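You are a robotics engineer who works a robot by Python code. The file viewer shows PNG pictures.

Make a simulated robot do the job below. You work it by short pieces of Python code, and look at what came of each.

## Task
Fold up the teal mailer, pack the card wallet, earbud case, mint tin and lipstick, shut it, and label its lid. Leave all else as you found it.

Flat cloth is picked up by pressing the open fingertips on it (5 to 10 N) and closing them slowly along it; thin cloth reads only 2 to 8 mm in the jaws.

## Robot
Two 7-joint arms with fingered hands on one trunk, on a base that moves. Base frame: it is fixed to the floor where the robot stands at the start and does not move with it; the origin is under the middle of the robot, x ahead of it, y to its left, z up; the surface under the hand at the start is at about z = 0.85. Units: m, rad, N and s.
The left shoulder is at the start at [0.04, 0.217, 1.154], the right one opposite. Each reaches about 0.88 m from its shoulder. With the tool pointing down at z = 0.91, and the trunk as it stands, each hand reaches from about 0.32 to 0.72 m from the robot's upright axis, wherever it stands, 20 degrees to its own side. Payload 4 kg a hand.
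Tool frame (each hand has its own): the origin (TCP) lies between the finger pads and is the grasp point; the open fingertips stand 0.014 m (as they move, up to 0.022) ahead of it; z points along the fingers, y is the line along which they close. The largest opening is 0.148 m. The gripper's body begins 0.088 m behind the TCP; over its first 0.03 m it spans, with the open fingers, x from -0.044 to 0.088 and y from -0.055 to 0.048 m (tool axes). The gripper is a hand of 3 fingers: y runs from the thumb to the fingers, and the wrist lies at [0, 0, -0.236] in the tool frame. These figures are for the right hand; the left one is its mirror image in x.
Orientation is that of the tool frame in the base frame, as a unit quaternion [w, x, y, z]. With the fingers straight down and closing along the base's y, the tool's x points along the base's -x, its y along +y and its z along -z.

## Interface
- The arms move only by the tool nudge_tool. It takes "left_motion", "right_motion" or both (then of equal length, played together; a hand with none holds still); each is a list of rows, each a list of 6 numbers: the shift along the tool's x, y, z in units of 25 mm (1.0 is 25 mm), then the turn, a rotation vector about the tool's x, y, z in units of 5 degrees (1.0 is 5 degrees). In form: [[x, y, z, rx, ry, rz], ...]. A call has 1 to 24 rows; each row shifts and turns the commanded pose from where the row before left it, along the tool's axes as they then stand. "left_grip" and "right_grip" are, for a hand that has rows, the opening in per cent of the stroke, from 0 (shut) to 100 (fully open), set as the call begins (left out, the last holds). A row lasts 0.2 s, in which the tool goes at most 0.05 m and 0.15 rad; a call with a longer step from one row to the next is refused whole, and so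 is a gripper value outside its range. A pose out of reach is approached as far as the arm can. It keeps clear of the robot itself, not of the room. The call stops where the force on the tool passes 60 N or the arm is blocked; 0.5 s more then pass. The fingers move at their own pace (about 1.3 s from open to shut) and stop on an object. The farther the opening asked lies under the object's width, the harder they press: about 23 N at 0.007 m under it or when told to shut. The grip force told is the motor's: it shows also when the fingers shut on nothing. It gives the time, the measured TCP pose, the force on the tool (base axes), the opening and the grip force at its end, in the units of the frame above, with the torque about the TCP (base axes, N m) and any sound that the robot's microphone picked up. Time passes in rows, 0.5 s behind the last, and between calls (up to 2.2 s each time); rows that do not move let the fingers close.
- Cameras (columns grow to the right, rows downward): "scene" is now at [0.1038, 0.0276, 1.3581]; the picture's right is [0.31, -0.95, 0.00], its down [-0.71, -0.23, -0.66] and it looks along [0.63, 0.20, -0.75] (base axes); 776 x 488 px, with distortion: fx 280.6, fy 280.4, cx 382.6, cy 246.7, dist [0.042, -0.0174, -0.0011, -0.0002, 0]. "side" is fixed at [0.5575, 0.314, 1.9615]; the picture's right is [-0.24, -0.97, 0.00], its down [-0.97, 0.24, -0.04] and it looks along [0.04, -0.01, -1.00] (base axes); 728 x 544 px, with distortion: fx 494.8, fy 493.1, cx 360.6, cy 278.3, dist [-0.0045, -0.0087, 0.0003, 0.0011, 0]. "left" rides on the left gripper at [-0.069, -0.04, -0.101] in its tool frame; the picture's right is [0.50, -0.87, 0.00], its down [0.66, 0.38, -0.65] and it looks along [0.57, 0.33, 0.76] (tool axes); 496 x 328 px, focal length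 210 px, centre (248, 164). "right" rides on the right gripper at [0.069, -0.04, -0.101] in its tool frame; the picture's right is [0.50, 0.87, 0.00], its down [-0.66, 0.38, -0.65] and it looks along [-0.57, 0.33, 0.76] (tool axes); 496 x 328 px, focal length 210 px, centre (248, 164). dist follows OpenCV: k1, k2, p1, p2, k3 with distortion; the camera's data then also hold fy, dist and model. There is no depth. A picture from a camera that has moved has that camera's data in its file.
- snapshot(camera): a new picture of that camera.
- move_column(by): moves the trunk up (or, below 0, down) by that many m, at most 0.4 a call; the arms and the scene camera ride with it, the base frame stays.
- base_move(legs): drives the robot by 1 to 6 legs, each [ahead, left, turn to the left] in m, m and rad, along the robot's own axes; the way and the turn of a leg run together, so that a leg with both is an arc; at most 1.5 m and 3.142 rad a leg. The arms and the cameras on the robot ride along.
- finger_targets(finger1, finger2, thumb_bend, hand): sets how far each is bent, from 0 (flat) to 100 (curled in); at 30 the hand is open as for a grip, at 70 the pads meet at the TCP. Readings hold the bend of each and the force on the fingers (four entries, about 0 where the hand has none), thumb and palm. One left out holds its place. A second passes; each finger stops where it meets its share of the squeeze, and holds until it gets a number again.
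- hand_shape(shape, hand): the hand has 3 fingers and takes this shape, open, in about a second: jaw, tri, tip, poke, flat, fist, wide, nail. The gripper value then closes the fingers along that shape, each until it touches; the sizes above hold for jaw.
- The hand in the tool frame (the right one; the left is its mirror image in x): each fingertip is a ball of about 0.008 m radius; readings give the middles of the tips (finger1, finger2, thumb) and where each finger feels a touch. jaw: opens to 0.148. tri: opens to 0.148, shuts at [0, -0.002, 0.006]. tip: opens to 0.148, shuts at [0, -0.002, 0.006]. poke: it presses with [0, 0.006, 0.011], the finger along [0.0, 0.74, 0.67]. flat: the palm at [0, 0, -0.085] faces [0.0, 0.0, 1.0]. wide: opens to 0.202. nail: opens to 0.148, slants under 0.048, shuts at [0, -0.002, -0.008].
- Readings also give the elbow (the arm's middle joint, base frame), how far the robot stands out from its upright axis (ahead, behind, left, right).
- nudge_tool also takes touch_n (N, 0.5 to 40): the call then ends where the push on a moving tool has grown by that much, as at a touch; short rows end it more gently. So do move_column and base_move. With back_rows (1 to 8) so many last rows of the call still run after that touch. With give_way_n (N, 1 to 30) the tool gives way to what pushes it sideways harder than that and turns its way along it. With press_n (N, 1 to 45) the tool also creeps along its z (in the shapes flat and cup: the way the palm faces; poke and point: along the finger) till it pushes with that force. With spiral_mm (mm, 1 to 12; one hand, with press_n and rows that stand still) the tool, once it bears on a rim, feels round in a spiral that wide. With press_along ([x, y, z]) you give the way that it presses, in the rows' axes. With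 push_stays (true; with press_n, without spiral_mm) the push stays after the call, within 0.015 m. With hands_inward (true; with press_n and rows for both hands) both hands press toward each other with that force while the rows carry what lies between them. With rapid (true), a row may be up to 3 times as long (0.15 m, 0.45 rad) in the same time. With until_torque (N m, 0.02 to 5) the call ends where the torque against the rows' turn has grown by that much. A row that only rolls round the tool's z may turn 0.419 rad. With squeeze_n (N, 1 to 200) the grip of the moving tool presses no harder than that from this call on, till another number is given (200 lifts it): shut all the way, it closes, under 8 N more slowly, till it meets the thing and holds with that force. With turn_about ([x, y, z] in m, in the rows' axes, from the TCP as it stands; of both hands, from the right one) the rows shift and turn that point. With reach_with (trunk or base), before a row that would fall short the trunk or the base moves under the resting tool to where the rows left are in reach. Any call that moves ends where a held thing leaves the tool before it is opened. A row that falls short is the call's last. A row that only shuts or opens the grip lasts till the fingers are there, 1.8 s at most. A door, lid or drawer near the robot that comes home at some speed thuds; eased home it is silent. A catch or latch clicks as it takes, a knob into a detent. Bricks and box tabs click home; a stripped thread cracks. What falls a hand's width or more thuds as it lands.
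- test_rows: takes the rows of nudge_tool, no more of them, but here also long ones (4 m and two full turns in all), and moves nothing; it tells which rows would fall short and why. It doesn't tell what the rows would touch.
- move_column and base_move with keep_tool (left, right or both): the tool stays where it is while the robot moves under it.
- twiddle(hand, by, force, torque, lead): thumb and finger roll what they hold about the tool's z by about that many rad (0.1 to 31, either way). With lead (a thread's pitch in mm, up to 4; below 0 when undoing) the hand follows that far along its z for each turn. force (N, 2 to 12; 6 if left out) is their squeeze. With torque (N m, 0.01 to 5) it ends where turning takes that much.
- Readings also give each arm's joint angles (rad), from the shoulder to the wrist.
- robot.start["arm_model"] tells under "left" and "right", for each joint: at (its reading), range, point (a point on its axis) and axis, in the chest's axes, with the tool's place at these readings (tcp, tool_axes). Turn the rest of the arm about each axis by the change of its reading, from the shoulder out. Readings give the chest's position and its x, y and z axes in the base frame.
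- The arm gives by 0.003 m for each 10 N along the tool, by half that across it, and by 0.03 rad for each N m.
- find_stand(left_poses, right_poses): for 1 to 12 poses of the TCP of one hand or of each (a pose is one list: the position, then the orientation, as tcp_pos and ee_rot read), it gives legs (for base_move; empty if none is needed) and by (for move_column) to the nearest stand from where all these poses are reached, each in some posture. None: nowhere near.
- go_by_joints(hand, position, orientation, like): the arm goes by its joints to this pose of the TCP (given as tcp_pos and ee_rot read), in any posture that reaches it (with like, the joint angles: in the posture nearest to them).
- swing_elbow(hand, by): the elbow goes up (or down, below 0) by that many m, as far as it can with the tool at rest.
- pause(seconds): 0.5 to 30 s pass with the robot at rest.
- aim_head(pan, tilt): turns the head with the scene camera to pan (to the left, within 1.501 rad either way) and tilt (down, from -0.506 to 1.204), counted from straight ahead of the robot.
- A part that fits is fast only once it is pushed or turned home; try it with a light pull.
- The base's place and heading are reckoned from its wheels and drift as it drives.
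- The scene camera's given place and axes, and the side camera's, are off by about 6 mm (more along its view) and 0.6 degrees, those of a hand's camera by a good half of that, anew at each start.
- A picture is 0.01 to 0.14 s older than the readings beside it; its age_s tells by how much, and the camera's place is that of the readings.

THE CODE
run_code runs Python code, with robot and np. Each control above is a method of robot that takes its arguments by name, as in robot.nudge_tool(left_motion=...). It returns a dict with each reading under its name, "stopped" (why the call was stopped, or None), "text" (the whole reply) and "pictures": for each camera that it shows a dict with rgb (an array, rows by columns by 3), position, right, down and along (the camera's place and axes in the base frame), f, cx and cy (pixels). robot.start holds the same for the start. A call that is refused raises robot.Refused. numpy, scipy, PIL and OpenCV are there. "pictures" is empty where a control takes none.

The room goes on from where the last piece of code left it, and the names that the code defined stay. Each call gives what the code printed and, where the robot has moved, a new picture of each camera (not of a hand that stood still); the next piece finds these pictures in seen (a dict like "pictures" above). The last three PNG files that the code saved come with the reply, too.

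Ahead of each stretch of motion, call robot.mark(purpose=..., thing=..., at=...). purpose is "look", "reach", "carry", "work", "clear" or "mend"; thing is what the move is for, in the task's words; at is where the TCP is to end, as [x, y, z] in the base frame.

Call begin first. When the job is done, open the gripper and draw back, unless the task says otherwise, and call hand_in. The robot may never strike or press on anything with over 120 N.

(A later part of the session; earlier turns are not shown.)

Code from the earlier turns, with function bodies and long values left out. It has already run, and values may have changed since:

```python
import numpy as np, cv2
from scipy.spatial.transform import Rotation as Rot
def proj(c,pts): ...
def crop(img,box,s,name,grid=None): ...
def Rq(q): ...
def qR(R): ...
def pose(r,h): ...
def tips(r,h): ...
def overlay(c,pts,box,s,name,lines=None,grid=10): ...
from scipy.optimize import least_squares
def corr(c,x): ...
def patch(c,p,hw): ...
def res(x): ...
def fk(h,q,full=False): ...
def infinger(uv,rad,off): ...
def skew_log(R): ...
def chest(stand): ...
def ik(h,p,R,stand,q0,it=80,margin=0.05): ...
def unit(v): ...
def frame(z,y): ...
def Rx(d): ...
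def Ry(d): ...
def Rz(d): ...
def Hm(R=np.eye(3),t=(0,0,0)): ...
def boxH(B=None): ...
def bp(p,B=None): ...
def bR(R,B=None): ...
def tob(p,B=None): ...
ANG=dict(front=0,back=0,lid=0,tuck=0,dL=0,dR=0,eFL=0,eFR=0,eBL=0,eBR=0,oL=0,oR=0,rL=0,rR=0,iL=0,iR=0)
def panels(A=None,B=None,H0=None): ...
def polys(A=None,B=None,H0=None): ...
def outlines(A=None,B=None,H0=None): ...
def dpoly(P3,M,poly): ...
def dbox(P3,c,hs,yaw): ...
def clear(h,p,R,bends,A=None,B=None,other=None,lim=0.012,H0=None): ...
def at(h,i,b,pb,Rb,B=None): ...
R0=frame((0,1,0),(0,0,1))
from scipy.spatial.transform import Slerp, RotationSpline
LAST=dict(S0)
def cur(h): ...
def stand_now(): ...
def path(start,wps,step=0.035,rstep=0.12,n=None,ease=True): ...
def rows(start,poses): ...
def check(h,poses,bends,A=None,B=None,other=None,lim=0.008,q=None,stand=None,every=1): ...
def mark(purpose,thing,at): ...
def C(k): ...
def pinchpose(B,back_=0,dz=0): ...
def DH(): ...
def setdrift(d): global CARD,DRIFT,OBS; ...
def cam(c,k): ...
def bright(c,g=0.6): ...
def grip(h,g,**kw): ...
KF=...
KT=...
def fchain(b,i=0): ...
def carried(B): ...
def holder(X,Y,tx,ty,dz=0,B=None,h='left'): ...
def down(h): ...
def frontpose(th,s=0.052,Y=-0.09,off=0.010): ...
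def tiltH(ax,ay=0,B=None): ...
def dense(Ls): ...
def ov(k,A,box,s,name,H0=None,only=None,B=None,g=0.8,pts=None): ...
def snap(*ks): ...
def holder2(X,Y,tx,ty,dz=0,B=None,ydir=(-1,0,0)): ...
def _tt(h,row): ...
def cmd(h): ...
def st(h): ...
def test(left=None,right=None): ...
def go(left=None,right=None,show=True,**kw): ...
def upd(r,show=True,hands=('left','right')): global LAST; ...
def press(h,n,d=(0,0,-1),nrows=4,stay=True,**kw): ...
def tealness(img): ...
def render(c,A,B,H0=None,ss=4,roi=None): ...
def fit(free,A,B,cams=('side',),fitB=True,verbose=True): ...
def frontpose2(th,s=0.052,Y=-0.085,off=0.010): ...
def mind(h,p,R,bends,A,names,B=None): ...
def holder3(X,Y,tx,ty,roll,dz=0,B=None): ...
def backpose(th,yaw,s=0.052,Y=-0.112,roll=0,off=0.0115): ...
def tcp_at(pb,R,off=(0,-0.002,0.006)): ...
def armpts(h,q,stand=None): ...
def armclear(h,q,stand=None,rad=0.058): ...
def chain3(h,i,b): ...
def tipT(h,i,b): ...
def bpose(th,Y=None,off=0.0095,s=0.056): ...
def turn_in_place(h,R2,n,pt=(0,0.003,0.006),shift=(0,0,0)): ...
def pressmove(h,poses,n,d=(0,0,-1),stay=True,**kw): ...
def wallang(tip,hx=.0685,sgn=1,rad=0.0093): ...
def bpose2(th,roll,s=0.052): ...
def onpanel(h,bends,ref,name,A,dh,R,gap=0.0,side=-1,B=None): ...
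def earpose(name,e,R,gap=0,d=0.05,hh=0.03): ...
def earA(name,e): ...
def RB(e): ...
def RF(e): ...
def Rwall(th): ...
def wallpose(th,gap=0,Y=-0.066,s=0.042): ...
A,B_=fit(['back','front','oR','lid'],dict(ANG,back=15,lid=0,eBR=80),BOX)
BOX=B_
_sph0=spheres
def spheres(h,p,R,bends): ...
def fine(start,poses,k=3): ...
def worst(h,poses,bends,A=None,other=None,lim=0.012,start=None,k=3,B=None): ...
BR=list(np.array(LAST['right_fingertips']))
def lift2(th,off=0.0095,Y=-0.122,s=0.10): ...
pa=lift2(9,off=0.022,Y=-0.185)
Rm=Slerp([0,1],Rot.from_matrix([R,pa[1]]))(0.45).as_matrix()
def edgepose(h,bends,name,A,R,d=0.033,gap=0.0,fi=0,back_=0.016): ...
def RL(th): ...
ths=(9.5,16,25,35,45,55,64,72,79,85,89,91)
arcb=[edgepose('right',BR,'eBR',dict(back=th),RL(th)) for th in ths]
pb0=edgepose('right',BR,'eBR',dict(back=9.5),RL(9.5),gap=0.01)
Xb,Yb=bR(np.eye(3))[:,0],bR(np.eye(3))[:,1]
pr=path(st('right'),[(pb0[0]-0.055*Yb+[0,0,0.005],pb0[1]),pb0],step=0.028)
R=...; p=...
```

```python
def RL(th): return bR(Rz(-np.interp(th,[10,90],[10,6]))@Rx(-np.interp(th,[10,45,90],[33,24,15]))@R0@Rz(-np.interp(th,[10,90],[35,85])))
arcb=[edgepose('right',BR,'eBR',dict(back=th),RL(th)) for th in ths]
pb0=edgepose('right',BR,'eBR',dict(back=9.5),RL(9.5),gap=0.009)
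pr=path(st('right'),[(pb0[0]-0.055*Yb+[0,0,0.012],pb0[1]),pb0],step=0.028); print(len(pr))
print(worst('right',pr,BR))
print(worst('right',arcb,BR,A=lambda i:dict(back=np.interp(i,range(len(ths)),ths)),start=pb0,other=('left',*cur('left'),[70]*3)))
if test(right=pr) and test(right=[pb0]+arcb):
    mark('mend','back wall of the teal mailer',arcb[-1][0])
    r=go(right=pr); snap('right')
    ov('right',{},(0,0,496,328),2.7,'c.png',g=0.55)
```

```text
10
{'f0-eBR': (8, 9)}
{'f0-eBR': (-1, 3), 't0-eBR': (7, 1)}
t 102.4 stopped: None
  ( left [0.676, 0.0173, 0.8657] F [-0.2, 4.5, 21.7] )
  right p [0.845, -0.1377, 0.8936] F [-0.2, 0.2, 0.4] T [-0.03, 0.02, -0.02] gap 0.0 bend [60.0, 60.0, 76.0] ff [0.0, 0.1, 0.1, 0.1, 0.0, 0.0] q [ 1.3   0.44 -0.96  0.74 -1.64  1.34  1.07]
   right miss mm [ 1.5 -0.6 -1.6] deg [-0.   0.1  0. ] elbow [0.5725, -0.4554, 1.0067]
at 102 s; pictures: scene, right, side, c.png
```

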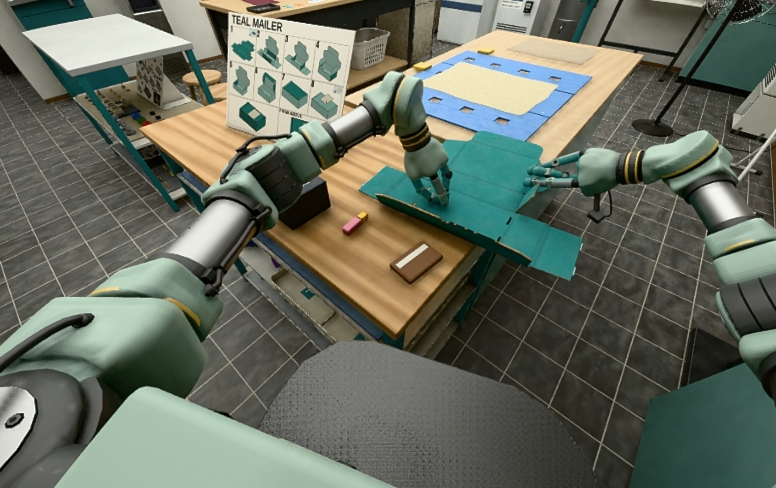

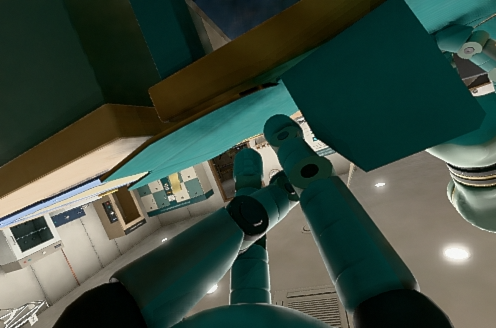

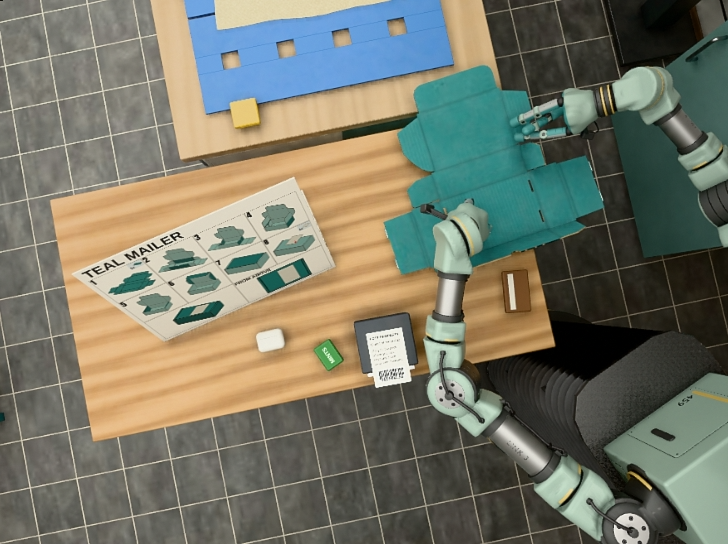

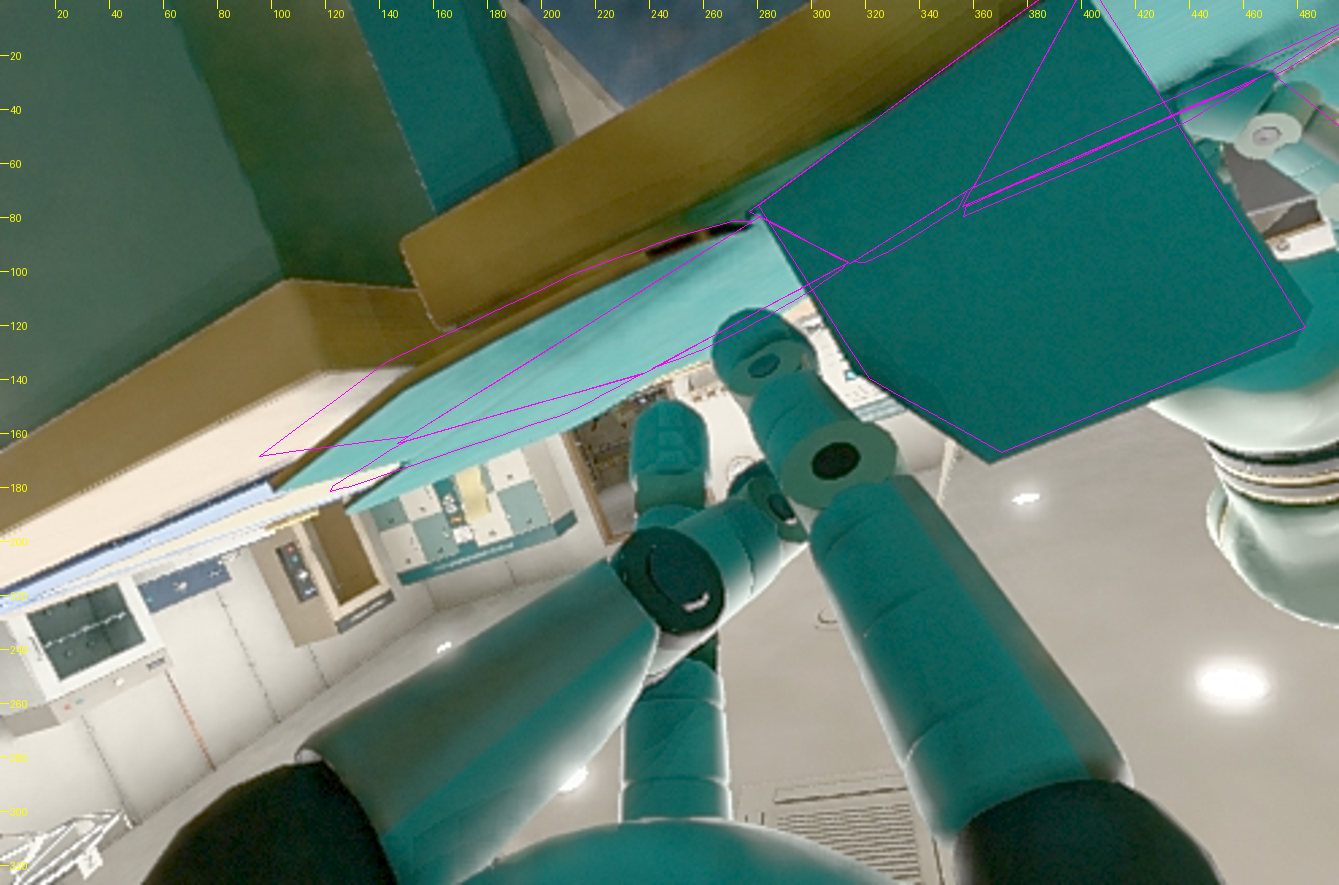

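```python
r=go(right=arcb[:6]+[edgepose('right',BR,'eBR',dict(back=60),RL(60))])
snap('right','side'); A,B_=fit(['back','lid'],dict(ANG,back=55),BOX)
ov('right',A,(0,0,496,328),2.7,'c.png',g=0.55,only=('back','eBR','lid','dR','base'))
```

```text
t 104.2 stopped: None
  ( left [0.6759, 0.0172, 0.8657] F [0.4, 4.4, 22.5] )
  right p [0.7728, -0.1374, 0.9383] F [1.5, 0.5, 1.5] T [-0.02, 0.0, 0.01] gap 0.1421 bend [61.0, 60.0, 76.0] ff [1.8, 0.1, 0.1, 0.0, 0.1, 0.0] q [ 1.08  0.61 -0.78  1.28 -1.59  1.17  0.79]
   right miss mm [-3.3 -0.1  1.8] deg [-0.  -0.  -0.2] elbow [0.5466, -0.5258, 0.9551]
box [ 0.6739 -0.0381  4.5455] {'front': 64.0, 'back': 67.6, 'lid': -4.2, 'tuck': 0.0, 'dL': 0.0, 'dR': 0.0, 'eFL': 0.0, 'eFR': 0.0, 'eBL': 0.0, 'eBR': 83.0, 'oL': 0.0, 'oR': 0.0, 'rL': 0.0, 'rR': 0.0, 'iL': 0.0, 'iR': 0.0}
at 105 s; pictures: scene, right, side, c.png
```

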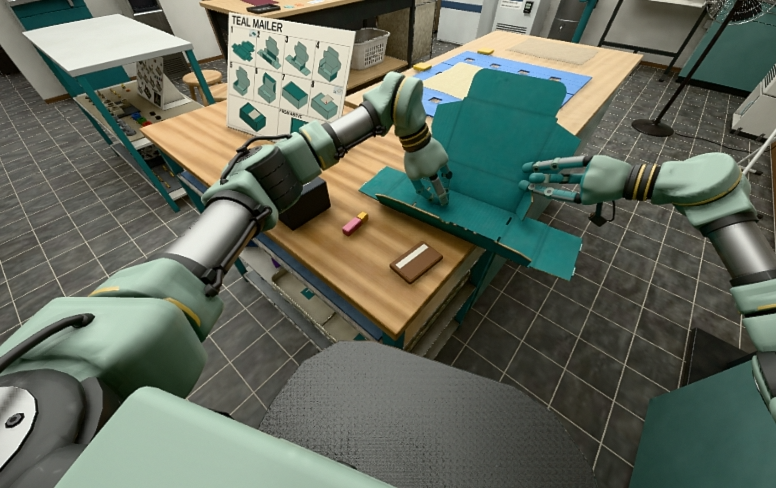

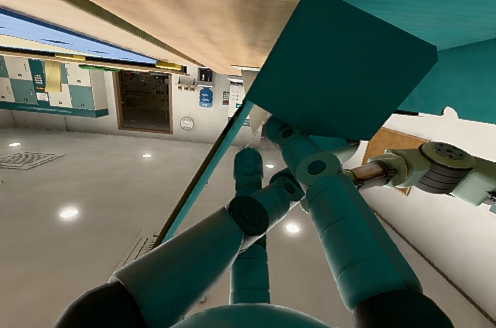

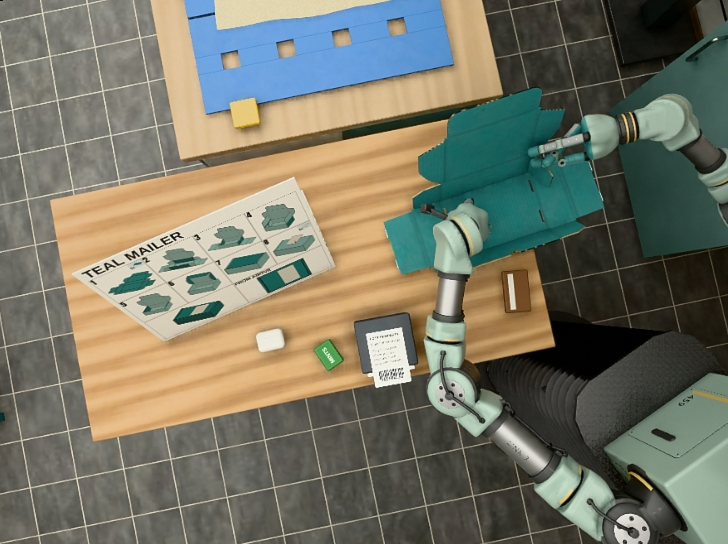

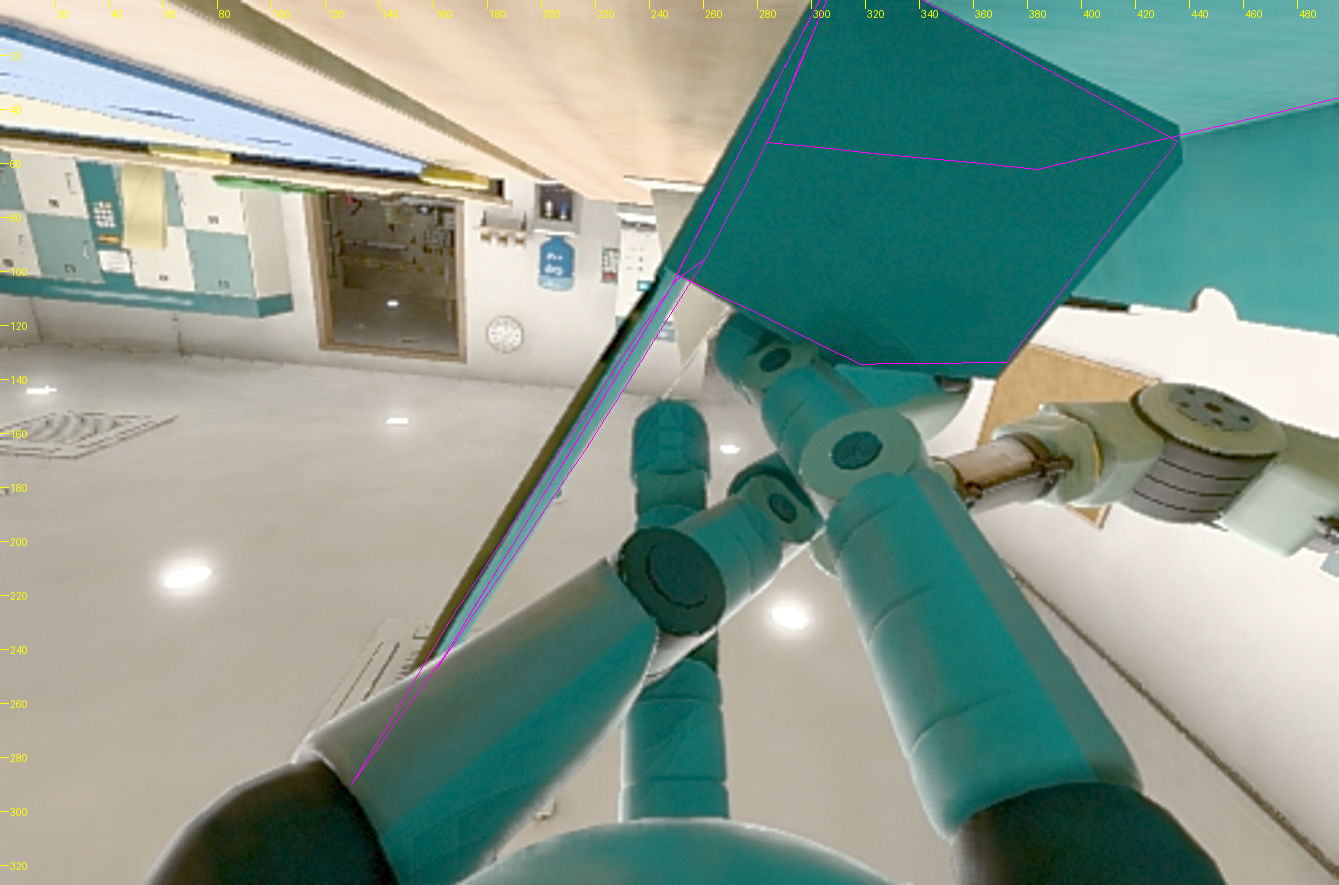

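```python
BOX=B_
pr=[edgepose('right',BR,'eBR',dict(back=th),RL(th),d=0.034,gap=0.002) for th in (66,73,80,85,87)]
r=go(right=pr)
snap('right','side'); A,B_=fit(['back','lid'],dict(ANG,back=85),BOX,fitB=False)
ov('right',A,(0,0,496,328),2.7,'c.png',g=0.55,only=('back','eBR','lid','dR','base'))
```

```text
t 106.0 stopped: None
  ( left [0.6759, 0.0172, 0.8657] F [0.7, 3.0, 21.9] )
  right p [0.7331, -0.1382, 0.9388] F [0.7, -0.1, 0.8] T [-0.01, 0.01, 0.03] gap 0.1421 bend [61.0, 60.0, 76.0] ff [0.1, 0.1, 0.0, 0.0, 0.0, 0.0] q [ 0.96  0.65 -0.71  1.46 -1.54  1.08  0.54]
   right miss mm [-2.7  1.3  0.7] deg [-0.   0.1 -0. ] elbow [0.5281, -0.5489, 0.9251]
box [ 0.6739 -0.0381  4.5455] {'front': 64.0, 'back': 63.8, 'lid': 9.3, 'tuck': 0.0, 'dL': 0.0, 'dR': 0.0, 'eFL': 0.0, 'eFR': 0.0, 'eBL': 0.0, 'eBR': 83.0, 'oL': 0.0, 'oR': 0.0, 'rL': 0.0, 'rR': 0.0, 'iL': 0.0, 'iR': 0.0}
at 106 s; pictures: scene, right, side, c.png
```

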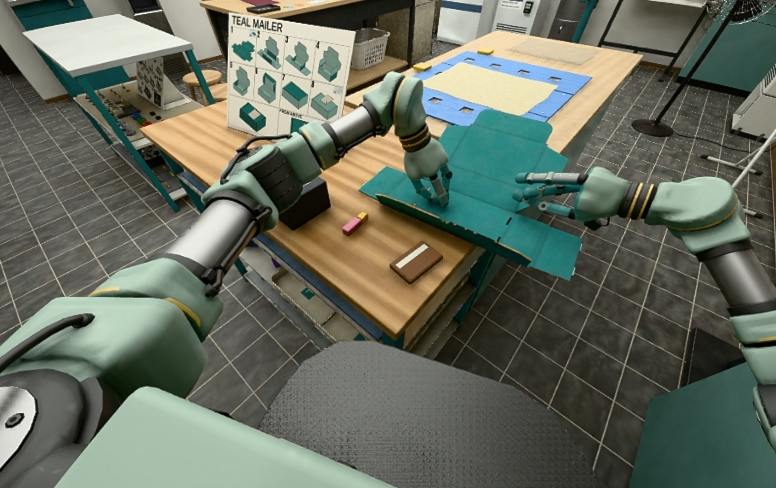

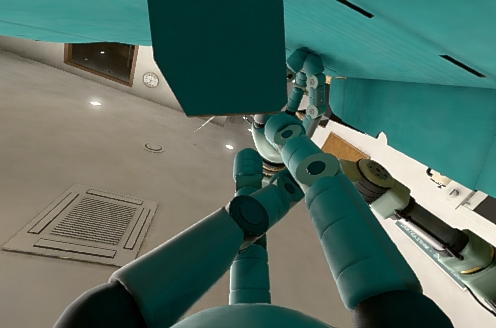

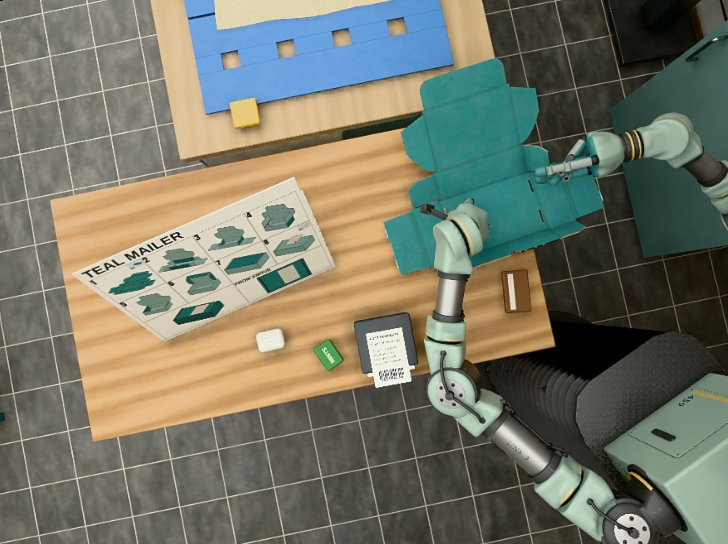

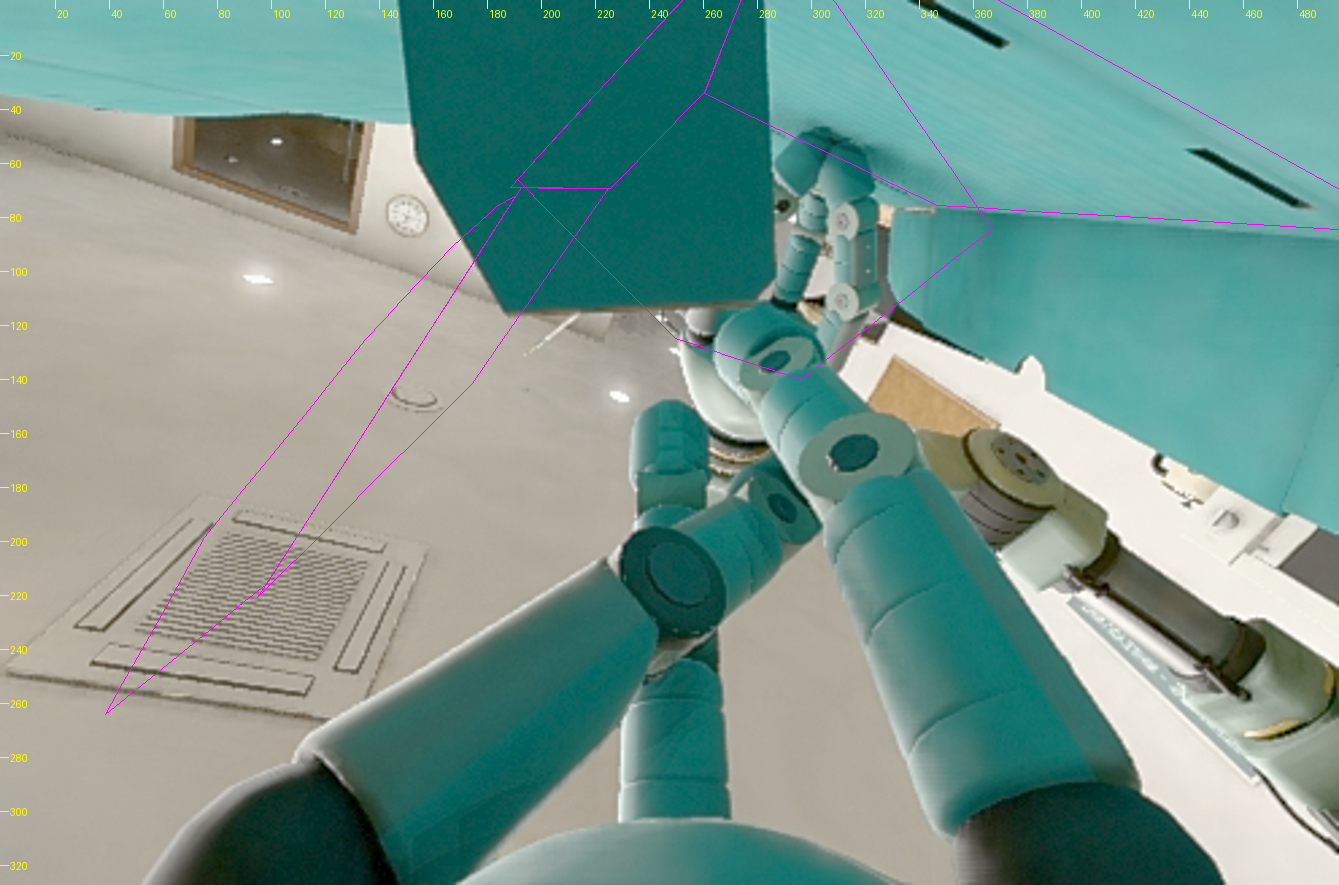

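```python
A,B_=fit(['back','lid'],dict(ANG,back=22),BOX); BOX=B_; ANG.update(A)
ov('right',{},(0,0,496,328),2.5,'c.png',g=0.55,only=('back','eBR','lid','dR','base'))
BR=list(np.array(LAST['right_fingertips'])); ref=BR[0]
Xb,Yb=bR(np.eye(3))[:,0],bR(np.eye(3))[:,1]
def RU(e): return bR(Rz(-8)@Rx(-np.interp(e,[-15,83],[38,55]))@R0@Rz(-90))
eu=(83,74,60,45,30,15,0,-10,-16)
def unf(e,gap=0): return onpanel('right',BR,ref,'eBR',dict(eBR=e),(np.interp(e,[40,83],[0.05,0.054]),0.024),RU(e),gap,side=1)
ar=[unf(e) for e in eu]
pre=unf(83,0.004)
pr=path(st('right'),[(pre[0]+[0,0,0.02]+0.004*Yb,pre[1]),pre],step=0.02); print(len(pr))
print(worst('right',pr,BR,other=('left',*cur('left'),[70]*3)))
print(worst('right',ar,BR,A=lambda i:dict(eBR=np.interp(i,range(len(eu)),eu)),start=pre))
for e,(p,R) in zip(eu,ar): print(e,np.round(tob(p+R@BR[0])[0],3),clear('right',p,R,BR,dict(eBR=e),lim=0.004))
print(test(right=pr+ar))
```

```text
box [ 0.6732 -0.0385  4.4383] {'front': 64.0, 'back': 25.7, 'lid': -4.1, 'tuck': 0.0, 'dL': 0.0, 'dR': 0.0, 'eFL': 0.0, 'eFR': 0.0, 'eBL': 0.0, 'eBR': 83.0, 'oL': 0.0, 'oR': 0.0, 'rL': 0.0, 'rR': 0.0, 'iL': 0.0, 'iR': 0.0}
9
{'f0-eBR': (4, 8)}
{'f0-eBR': (0, 0), 't0-eBR': (0, 4), 't1-eBR': (12, 8)}
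83 [ 0.066 -0.091  0.062] {'f0-eBR': 0}
74 [ 0.066 -0.103  0.062] {'f0-eBR': 0}
60 [ 0.068 -0.118  0.058] {'f0-eBR': 0}
45 [ 0.071 -0.132  0.05 ] {'f0-eBR': 0, 't0-eBR': 2}
30 [ 0.076 -0.143  0.041] {'t0-eBR': 0, 'f0-eBR': 1}
15 [ 0.081 -0.15   0.031] {'t0-eBR': 0, 'f0-eBR': 2}
0 [ 0.086 -0.154  0.02 ] {'t0-eBR': 0, 'f0-eBR': 4}
-10 [ 0.09  -0.155  0.012] {'t0-eBR': 0}
-16 [ 0.092 -0.155  0.007] {'t0-eBR': 0}
True
at 106 s; pictures: scene, side, c.png
```

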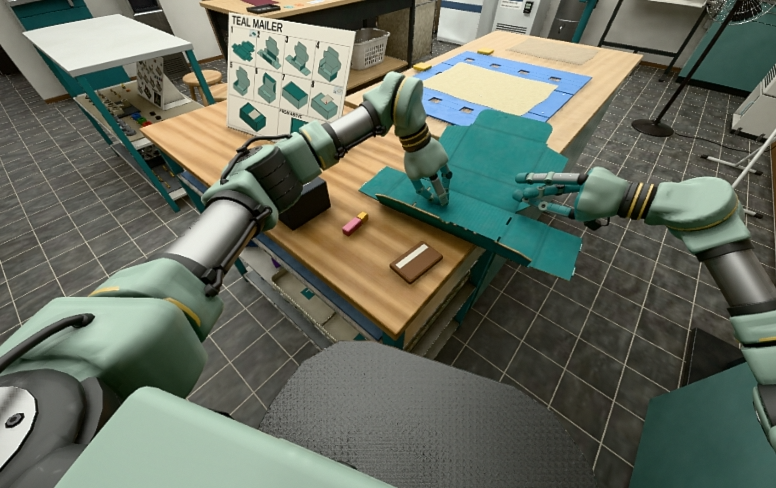

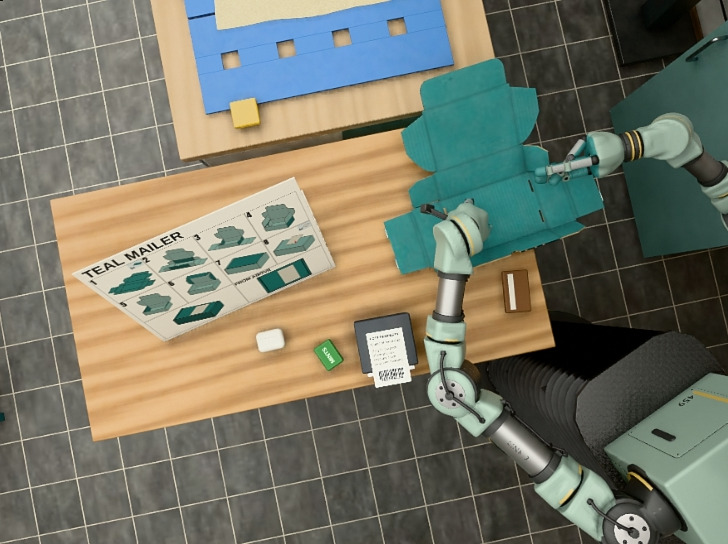

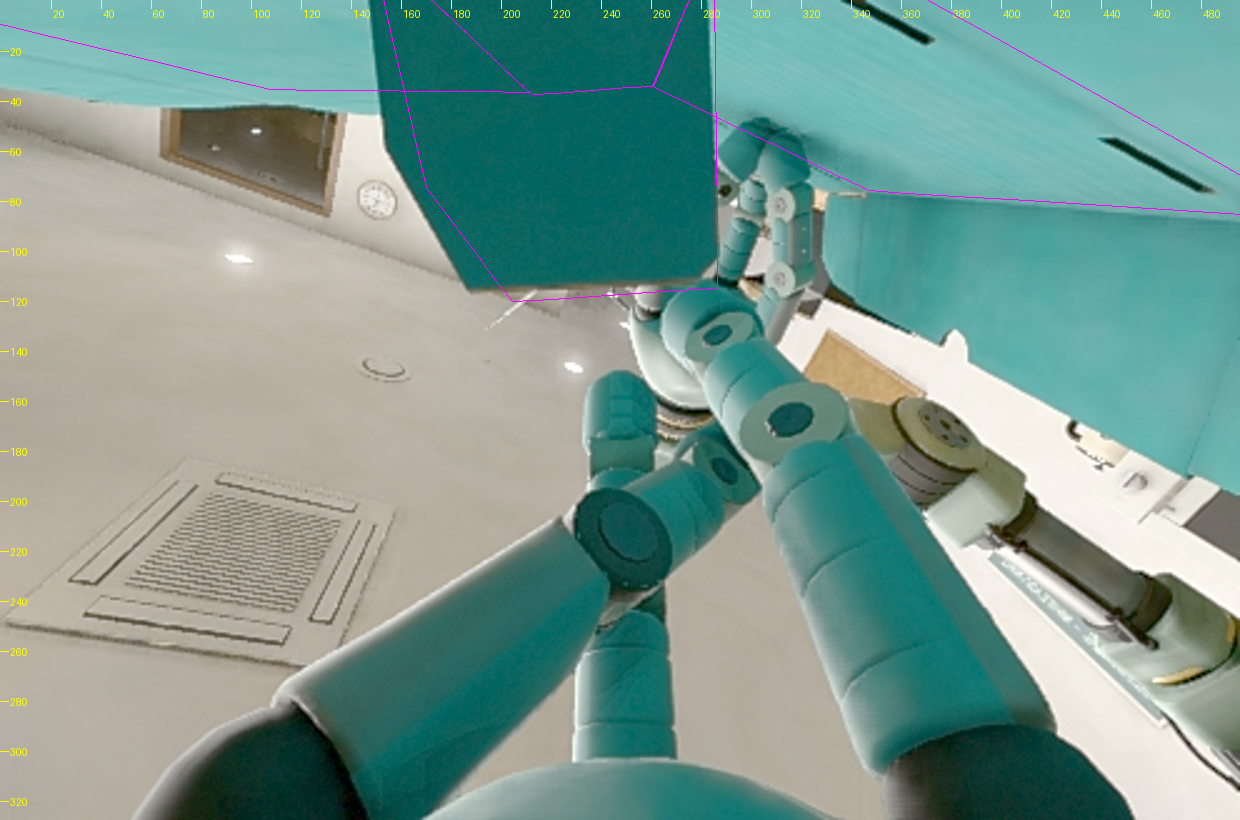

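```python
import inspect
snap('scene','side','left','right')
print(ANG, BOX)
print(cur('left'), cur('right'))
print(st('left'), st('right'))
```

```text
{'front': 64, 'back': np.float64(25.744377798945123), 'lid': np.float64(-4.057690303719809), 'tuck': 0, 'dL': 0, 'dR': 0, 'eFL': 0, 'eFR': 0, 'eBL': 0, 'eBR': 83, 'oL': 0, 'oR': 0, 'rL': 0, 'rR': 0, 'iL': 0, 'iR': 0} [0.6731646097718192, -0.03850975961865043, 4.438261674255949]
(array([0.6759, 0.0172, 0.8657]), array([[-0.2094, -0.9551,  0.2096],
       [-0.9132,  0.1144, -0.3912],
       [ 0.3496, -0.2733, -0.8961]])) (array([ 0.7331, -0.1382,  0.9388]), array([[-0.1285, -0.9913,  0.0268],
       [-0.2641,  0.0602,  0.9626],
       [-0.9559,  0.1166, -0.2696]]))
(array([0.6757, 0.0147, 0.8528]), array([[-0.2049, -0.9579,  0.201 ],
       [-0.9149,  0.1145, -0.3871],
       [ 0.3478, -0.2633, -0.8999]])) (array([ 0.736 , -0.1395,  0.9383]), array([[-0.1267, -0.9916,  0.0271],
       [-0.2632,  0.06  ,  0.9629],
       [-0.9564,  0.1149, -0.2686]]))
at 106 s; pictures: scene, side
```

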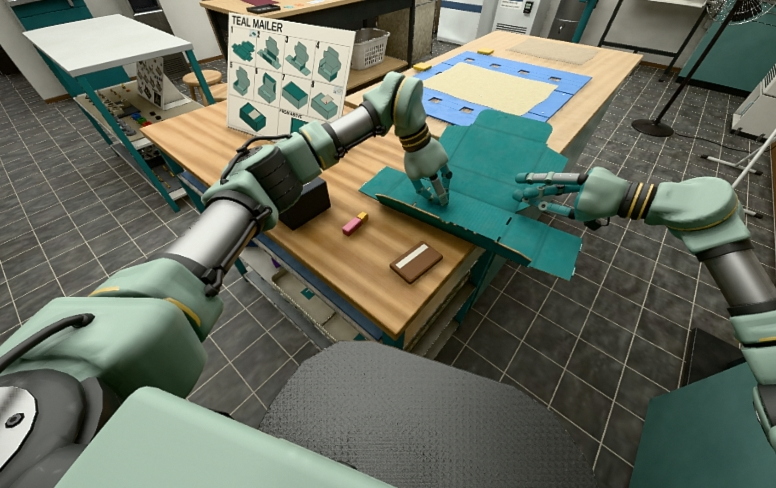

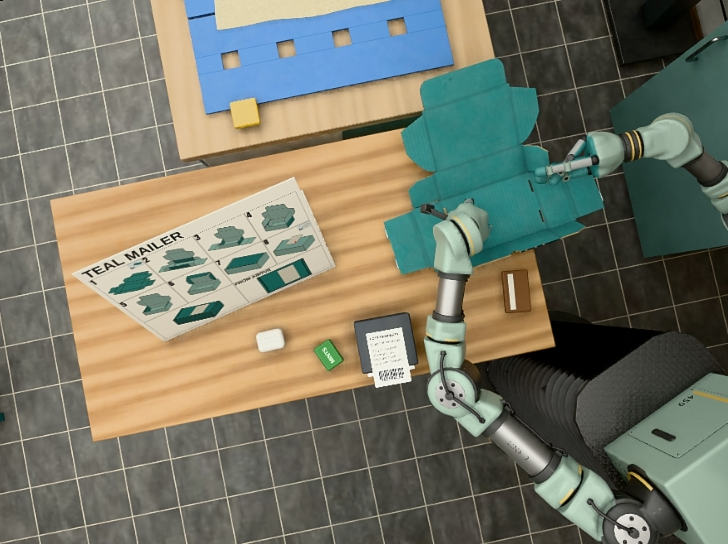

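```python
print([ (k,seen[k]['rgb'].shape) for k in seen])
ov('right',ANG,(0,0,496,328),2.2,'r.png')
ov('left',ANG,(0,0,496,328),2.2,'l.png')
ov('scene',ANG,(340,90,620,300),4,'s.png')
```

```text
[('scene', (488, 776, 3)), ('right', (328, 496, 3)), ('left', (328, 496, 3)), ('side', (544, 728, 3))]
at 106 s; pictures: r.png, l.png, s.png
```

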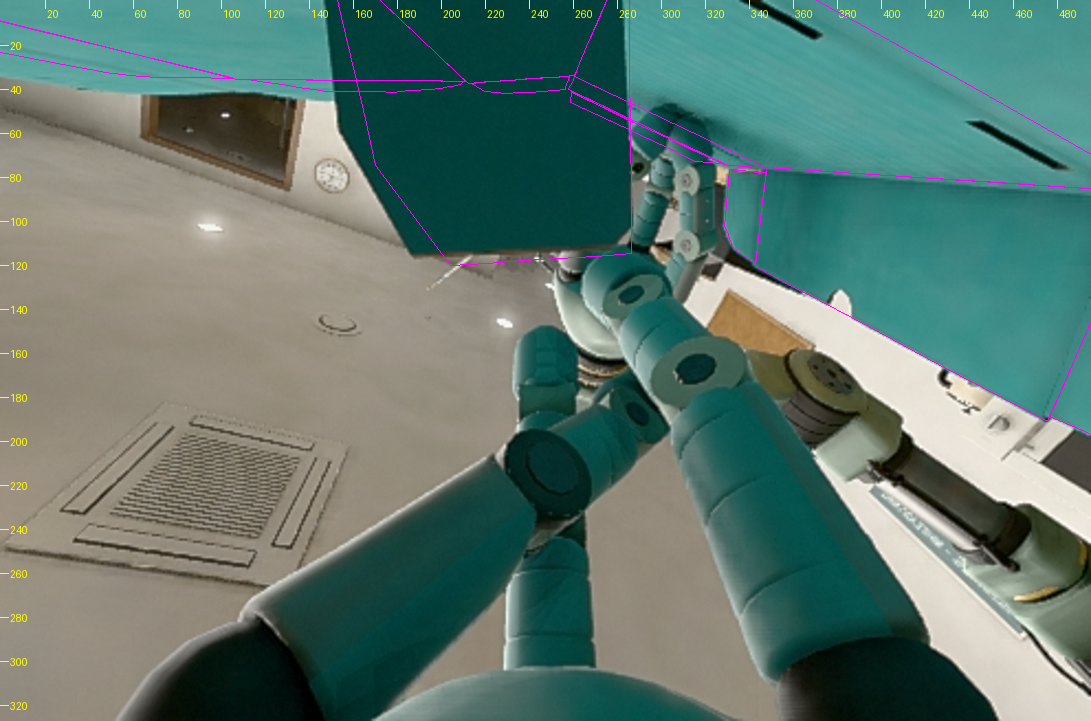

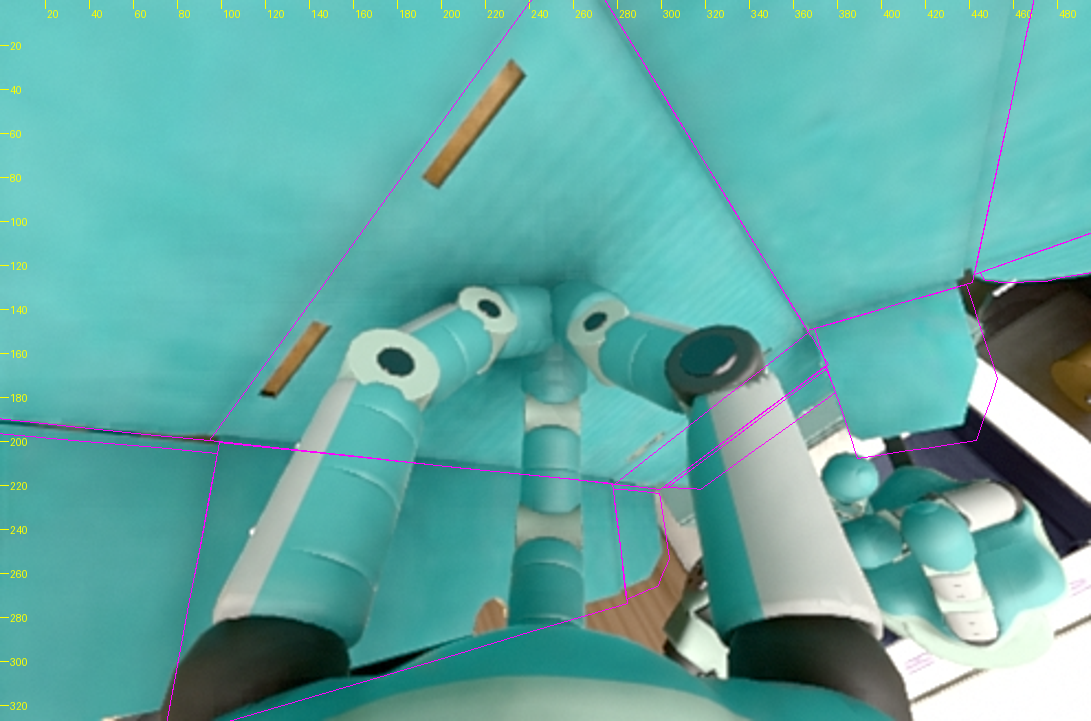

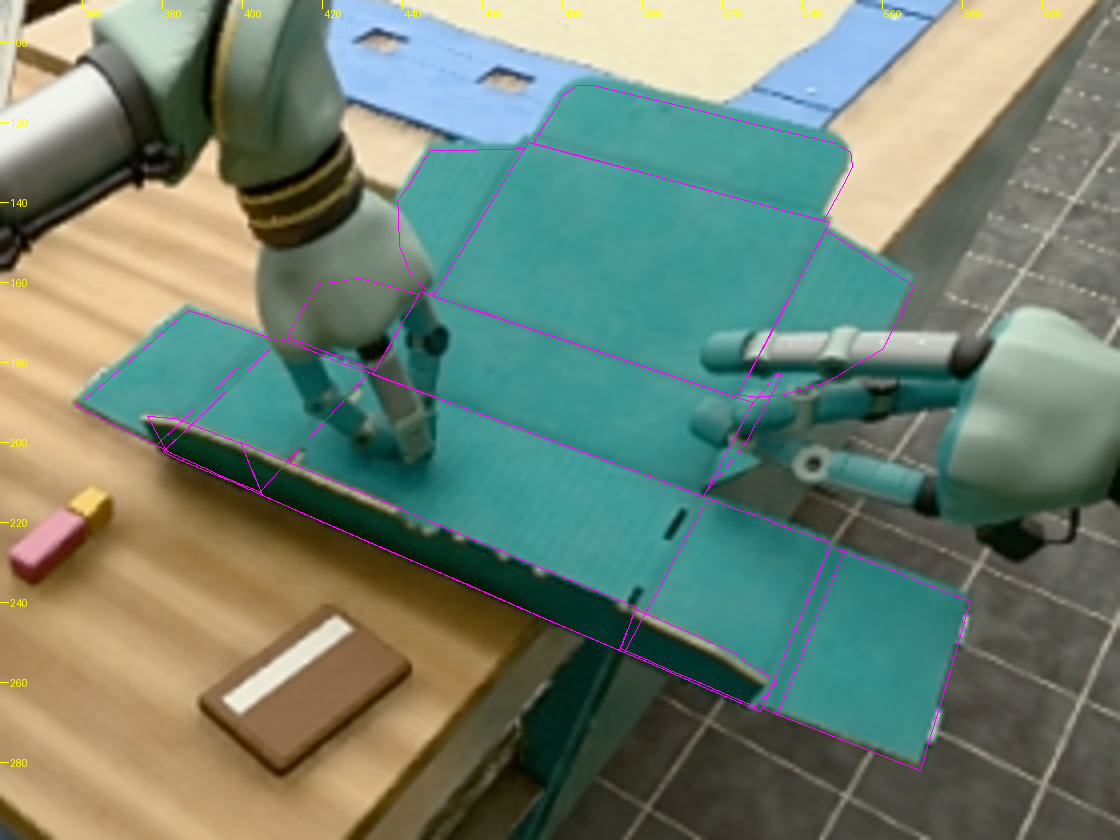

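```python
def ppt(name,dh,A=None,B=None):
    M,_=panels(A,B)[name]; return M[:3,3]+M[:3,:2]@np.array(dh)
def fitpts(obs,free,A=None,B=None,fitB=False,wB=0.3):
    A=dict(ANG if A is None else {**ANG,**A}); B=list(BOX if B is None else B)
    def un(x):
        A2={**A,**dict(zip(free,x))}; B2=list(np.array(B)+np.array([x[-3]/1000,x[-2]/1000,x[-1]])) if fitB else B
        return A2,B2
    def f(x):
        A2,B2=un(x); o=[]
        for k,name,dh,uv in obs:
            c=C(k) if isinstance(k,str) else k
            o+=list(np.ravel(proj(c,[ppt(name,dh,A2,B2)]))-np.array(uv))
        if fitB: o+=list(wB*x[-3:])
        return np.array(o)
    x0=np.r_[[A[k] for k in free],[0,0,0] if fitB else []]
    s=least_squares(f,x0); A2,B2=un(s.x)
    print({k:round(A2[k],1) for k in free},np.round(B2,4),'res',np.round(s.fun,1))
    return A2,B2
print(panels()['eBR'][1],panels()['eFR'][1])
obs=[('left','eBR',(.065,.003),(385,198)),('left','eBR',(.065,.046),(438,190)),('left','eBR',(.042,.06),(443,161)),
('right','eBR',(.065,.003),(285,109)),('right','eBR',(.065,.046),(186,115)),('right','eBR',(.042,.06),(153,59))]
A2,B2=fitpts(obs,['back','eBR'])
A3,B3=fitpts(obs,['back','eBR'],fitB=True)
print(len(pr),len(ar),BR,ref)
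for p,R in pr+ar: print(np.round(tob(p),3))
print(KF,KT)
```

```text
[[0.    0.003]
 [0.065 0.003]
 [0.065 0.046]
 [0.042 0.06 ]
 [0.    0.063]] [[ 0.    -0.003]
 [ 0.065 -0.003]
 [ 0.065 -0.046]
 [ 0.042 -0.06 ]
 [ 0.    -0.063]]
{'back': np.float64(23.2), 'eBR': np.float64(63.1)} [ 0.6732 -0.0385  4.4383] res [ 6.8  5.2  3.1  3.5  7.3  6.8  4.8  0.1 -0.1 -3.7 -1.  -1.2]
{'back': np.float64(22.6), 'eBR': np.float64(63.0)} [ 0.6752 -0.0342  3.0128] res [ 6.4  5.2  2.8  3.1  6.9  6.2  4.1 -0.4  1.5 -5.   0.6 -2.2  0.6  1.3 -0.4]
9 9 [array([0.0133, 0.0124, 0.0149]), array([-0.0156,  0.008 ,  0.0152]), array([ 0.0006,  0.0349, -0.0116])] [0.0133 0.0124 0.0149]
[[ 0.058 -0.101  0.09 ]]
[[ 0.063 -0.095  0.094]]
[[ 0.068 -0.089  0.098]]
[[ 0.072 -0.085  0.1  ]]
[[ 0.075 -0.083  0.102]]
[[ 0.077 -0.082  0.102]]
[[ 0.078 -0.081  0.102]]
[[ 0.078 -0.083  0.093]]
[[ 0.078 -0.085  0.082]]
[[ 0.078 -0.09   0.082]]
[[ 0.078 -0.103  0.081]]
[[ 0.08  -0.119  0.078]]
[[ 0.084 -0.134  0.07 ]]
[[ 0.088 -0.146  0.061]]
[[ 0.093 -0.154  0.051]]
[[ 0.098 -0.159  0.039]]
[[ 0.102 -0.16   0.031]]
[[ 0.104 -0.16   0.027]]
{0: [(0.037, -0.04), (0.037, -0.007), (0.037, 0.015)], 30: [(0.067, -0.048), (0.078, -0.018), (0.082, 0.006)], 50: [(0.064, -0.0477), (0.059, -0.014), (0.045, 0.006)], 70: [(0.042, -0.043), (0.028, -0.016), (0.007, 0.0055)]} {0: [(0.037, -0.04), (0.037, -0.007), (0.037, 0.015)], 30: [(0.065, -0.047), (0.0766, -0.0163), (0.082, 0.006)], 50: [(0.0634, -0.0475), (0.05, -0.017), (0.0444, 0.006)], 70: [(0.042, -0.043), (0.018, -0.018), (0.008, 0.0055)]}
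at 106 s; pictures: none, as the robot has not moved
```

```python
ov('left',A2,(300,90,496,260),5,'l.png')
ov('right',A2,(100,0,400,160),3.5,'r.png')
ov('side',A2,(490,120,620,240),8,'s.png')
for k in ('left','right'):
    c=C(k); print(k,np.round(tob(c['position']),3), c.get('age_s'))
```

```text
left [[0.046 0.15  0.092]] 0.034
right [[ 0.071 -0.222  0.048]] 0.044
at 106 s; pictures: l.png, r.png, s.png
```

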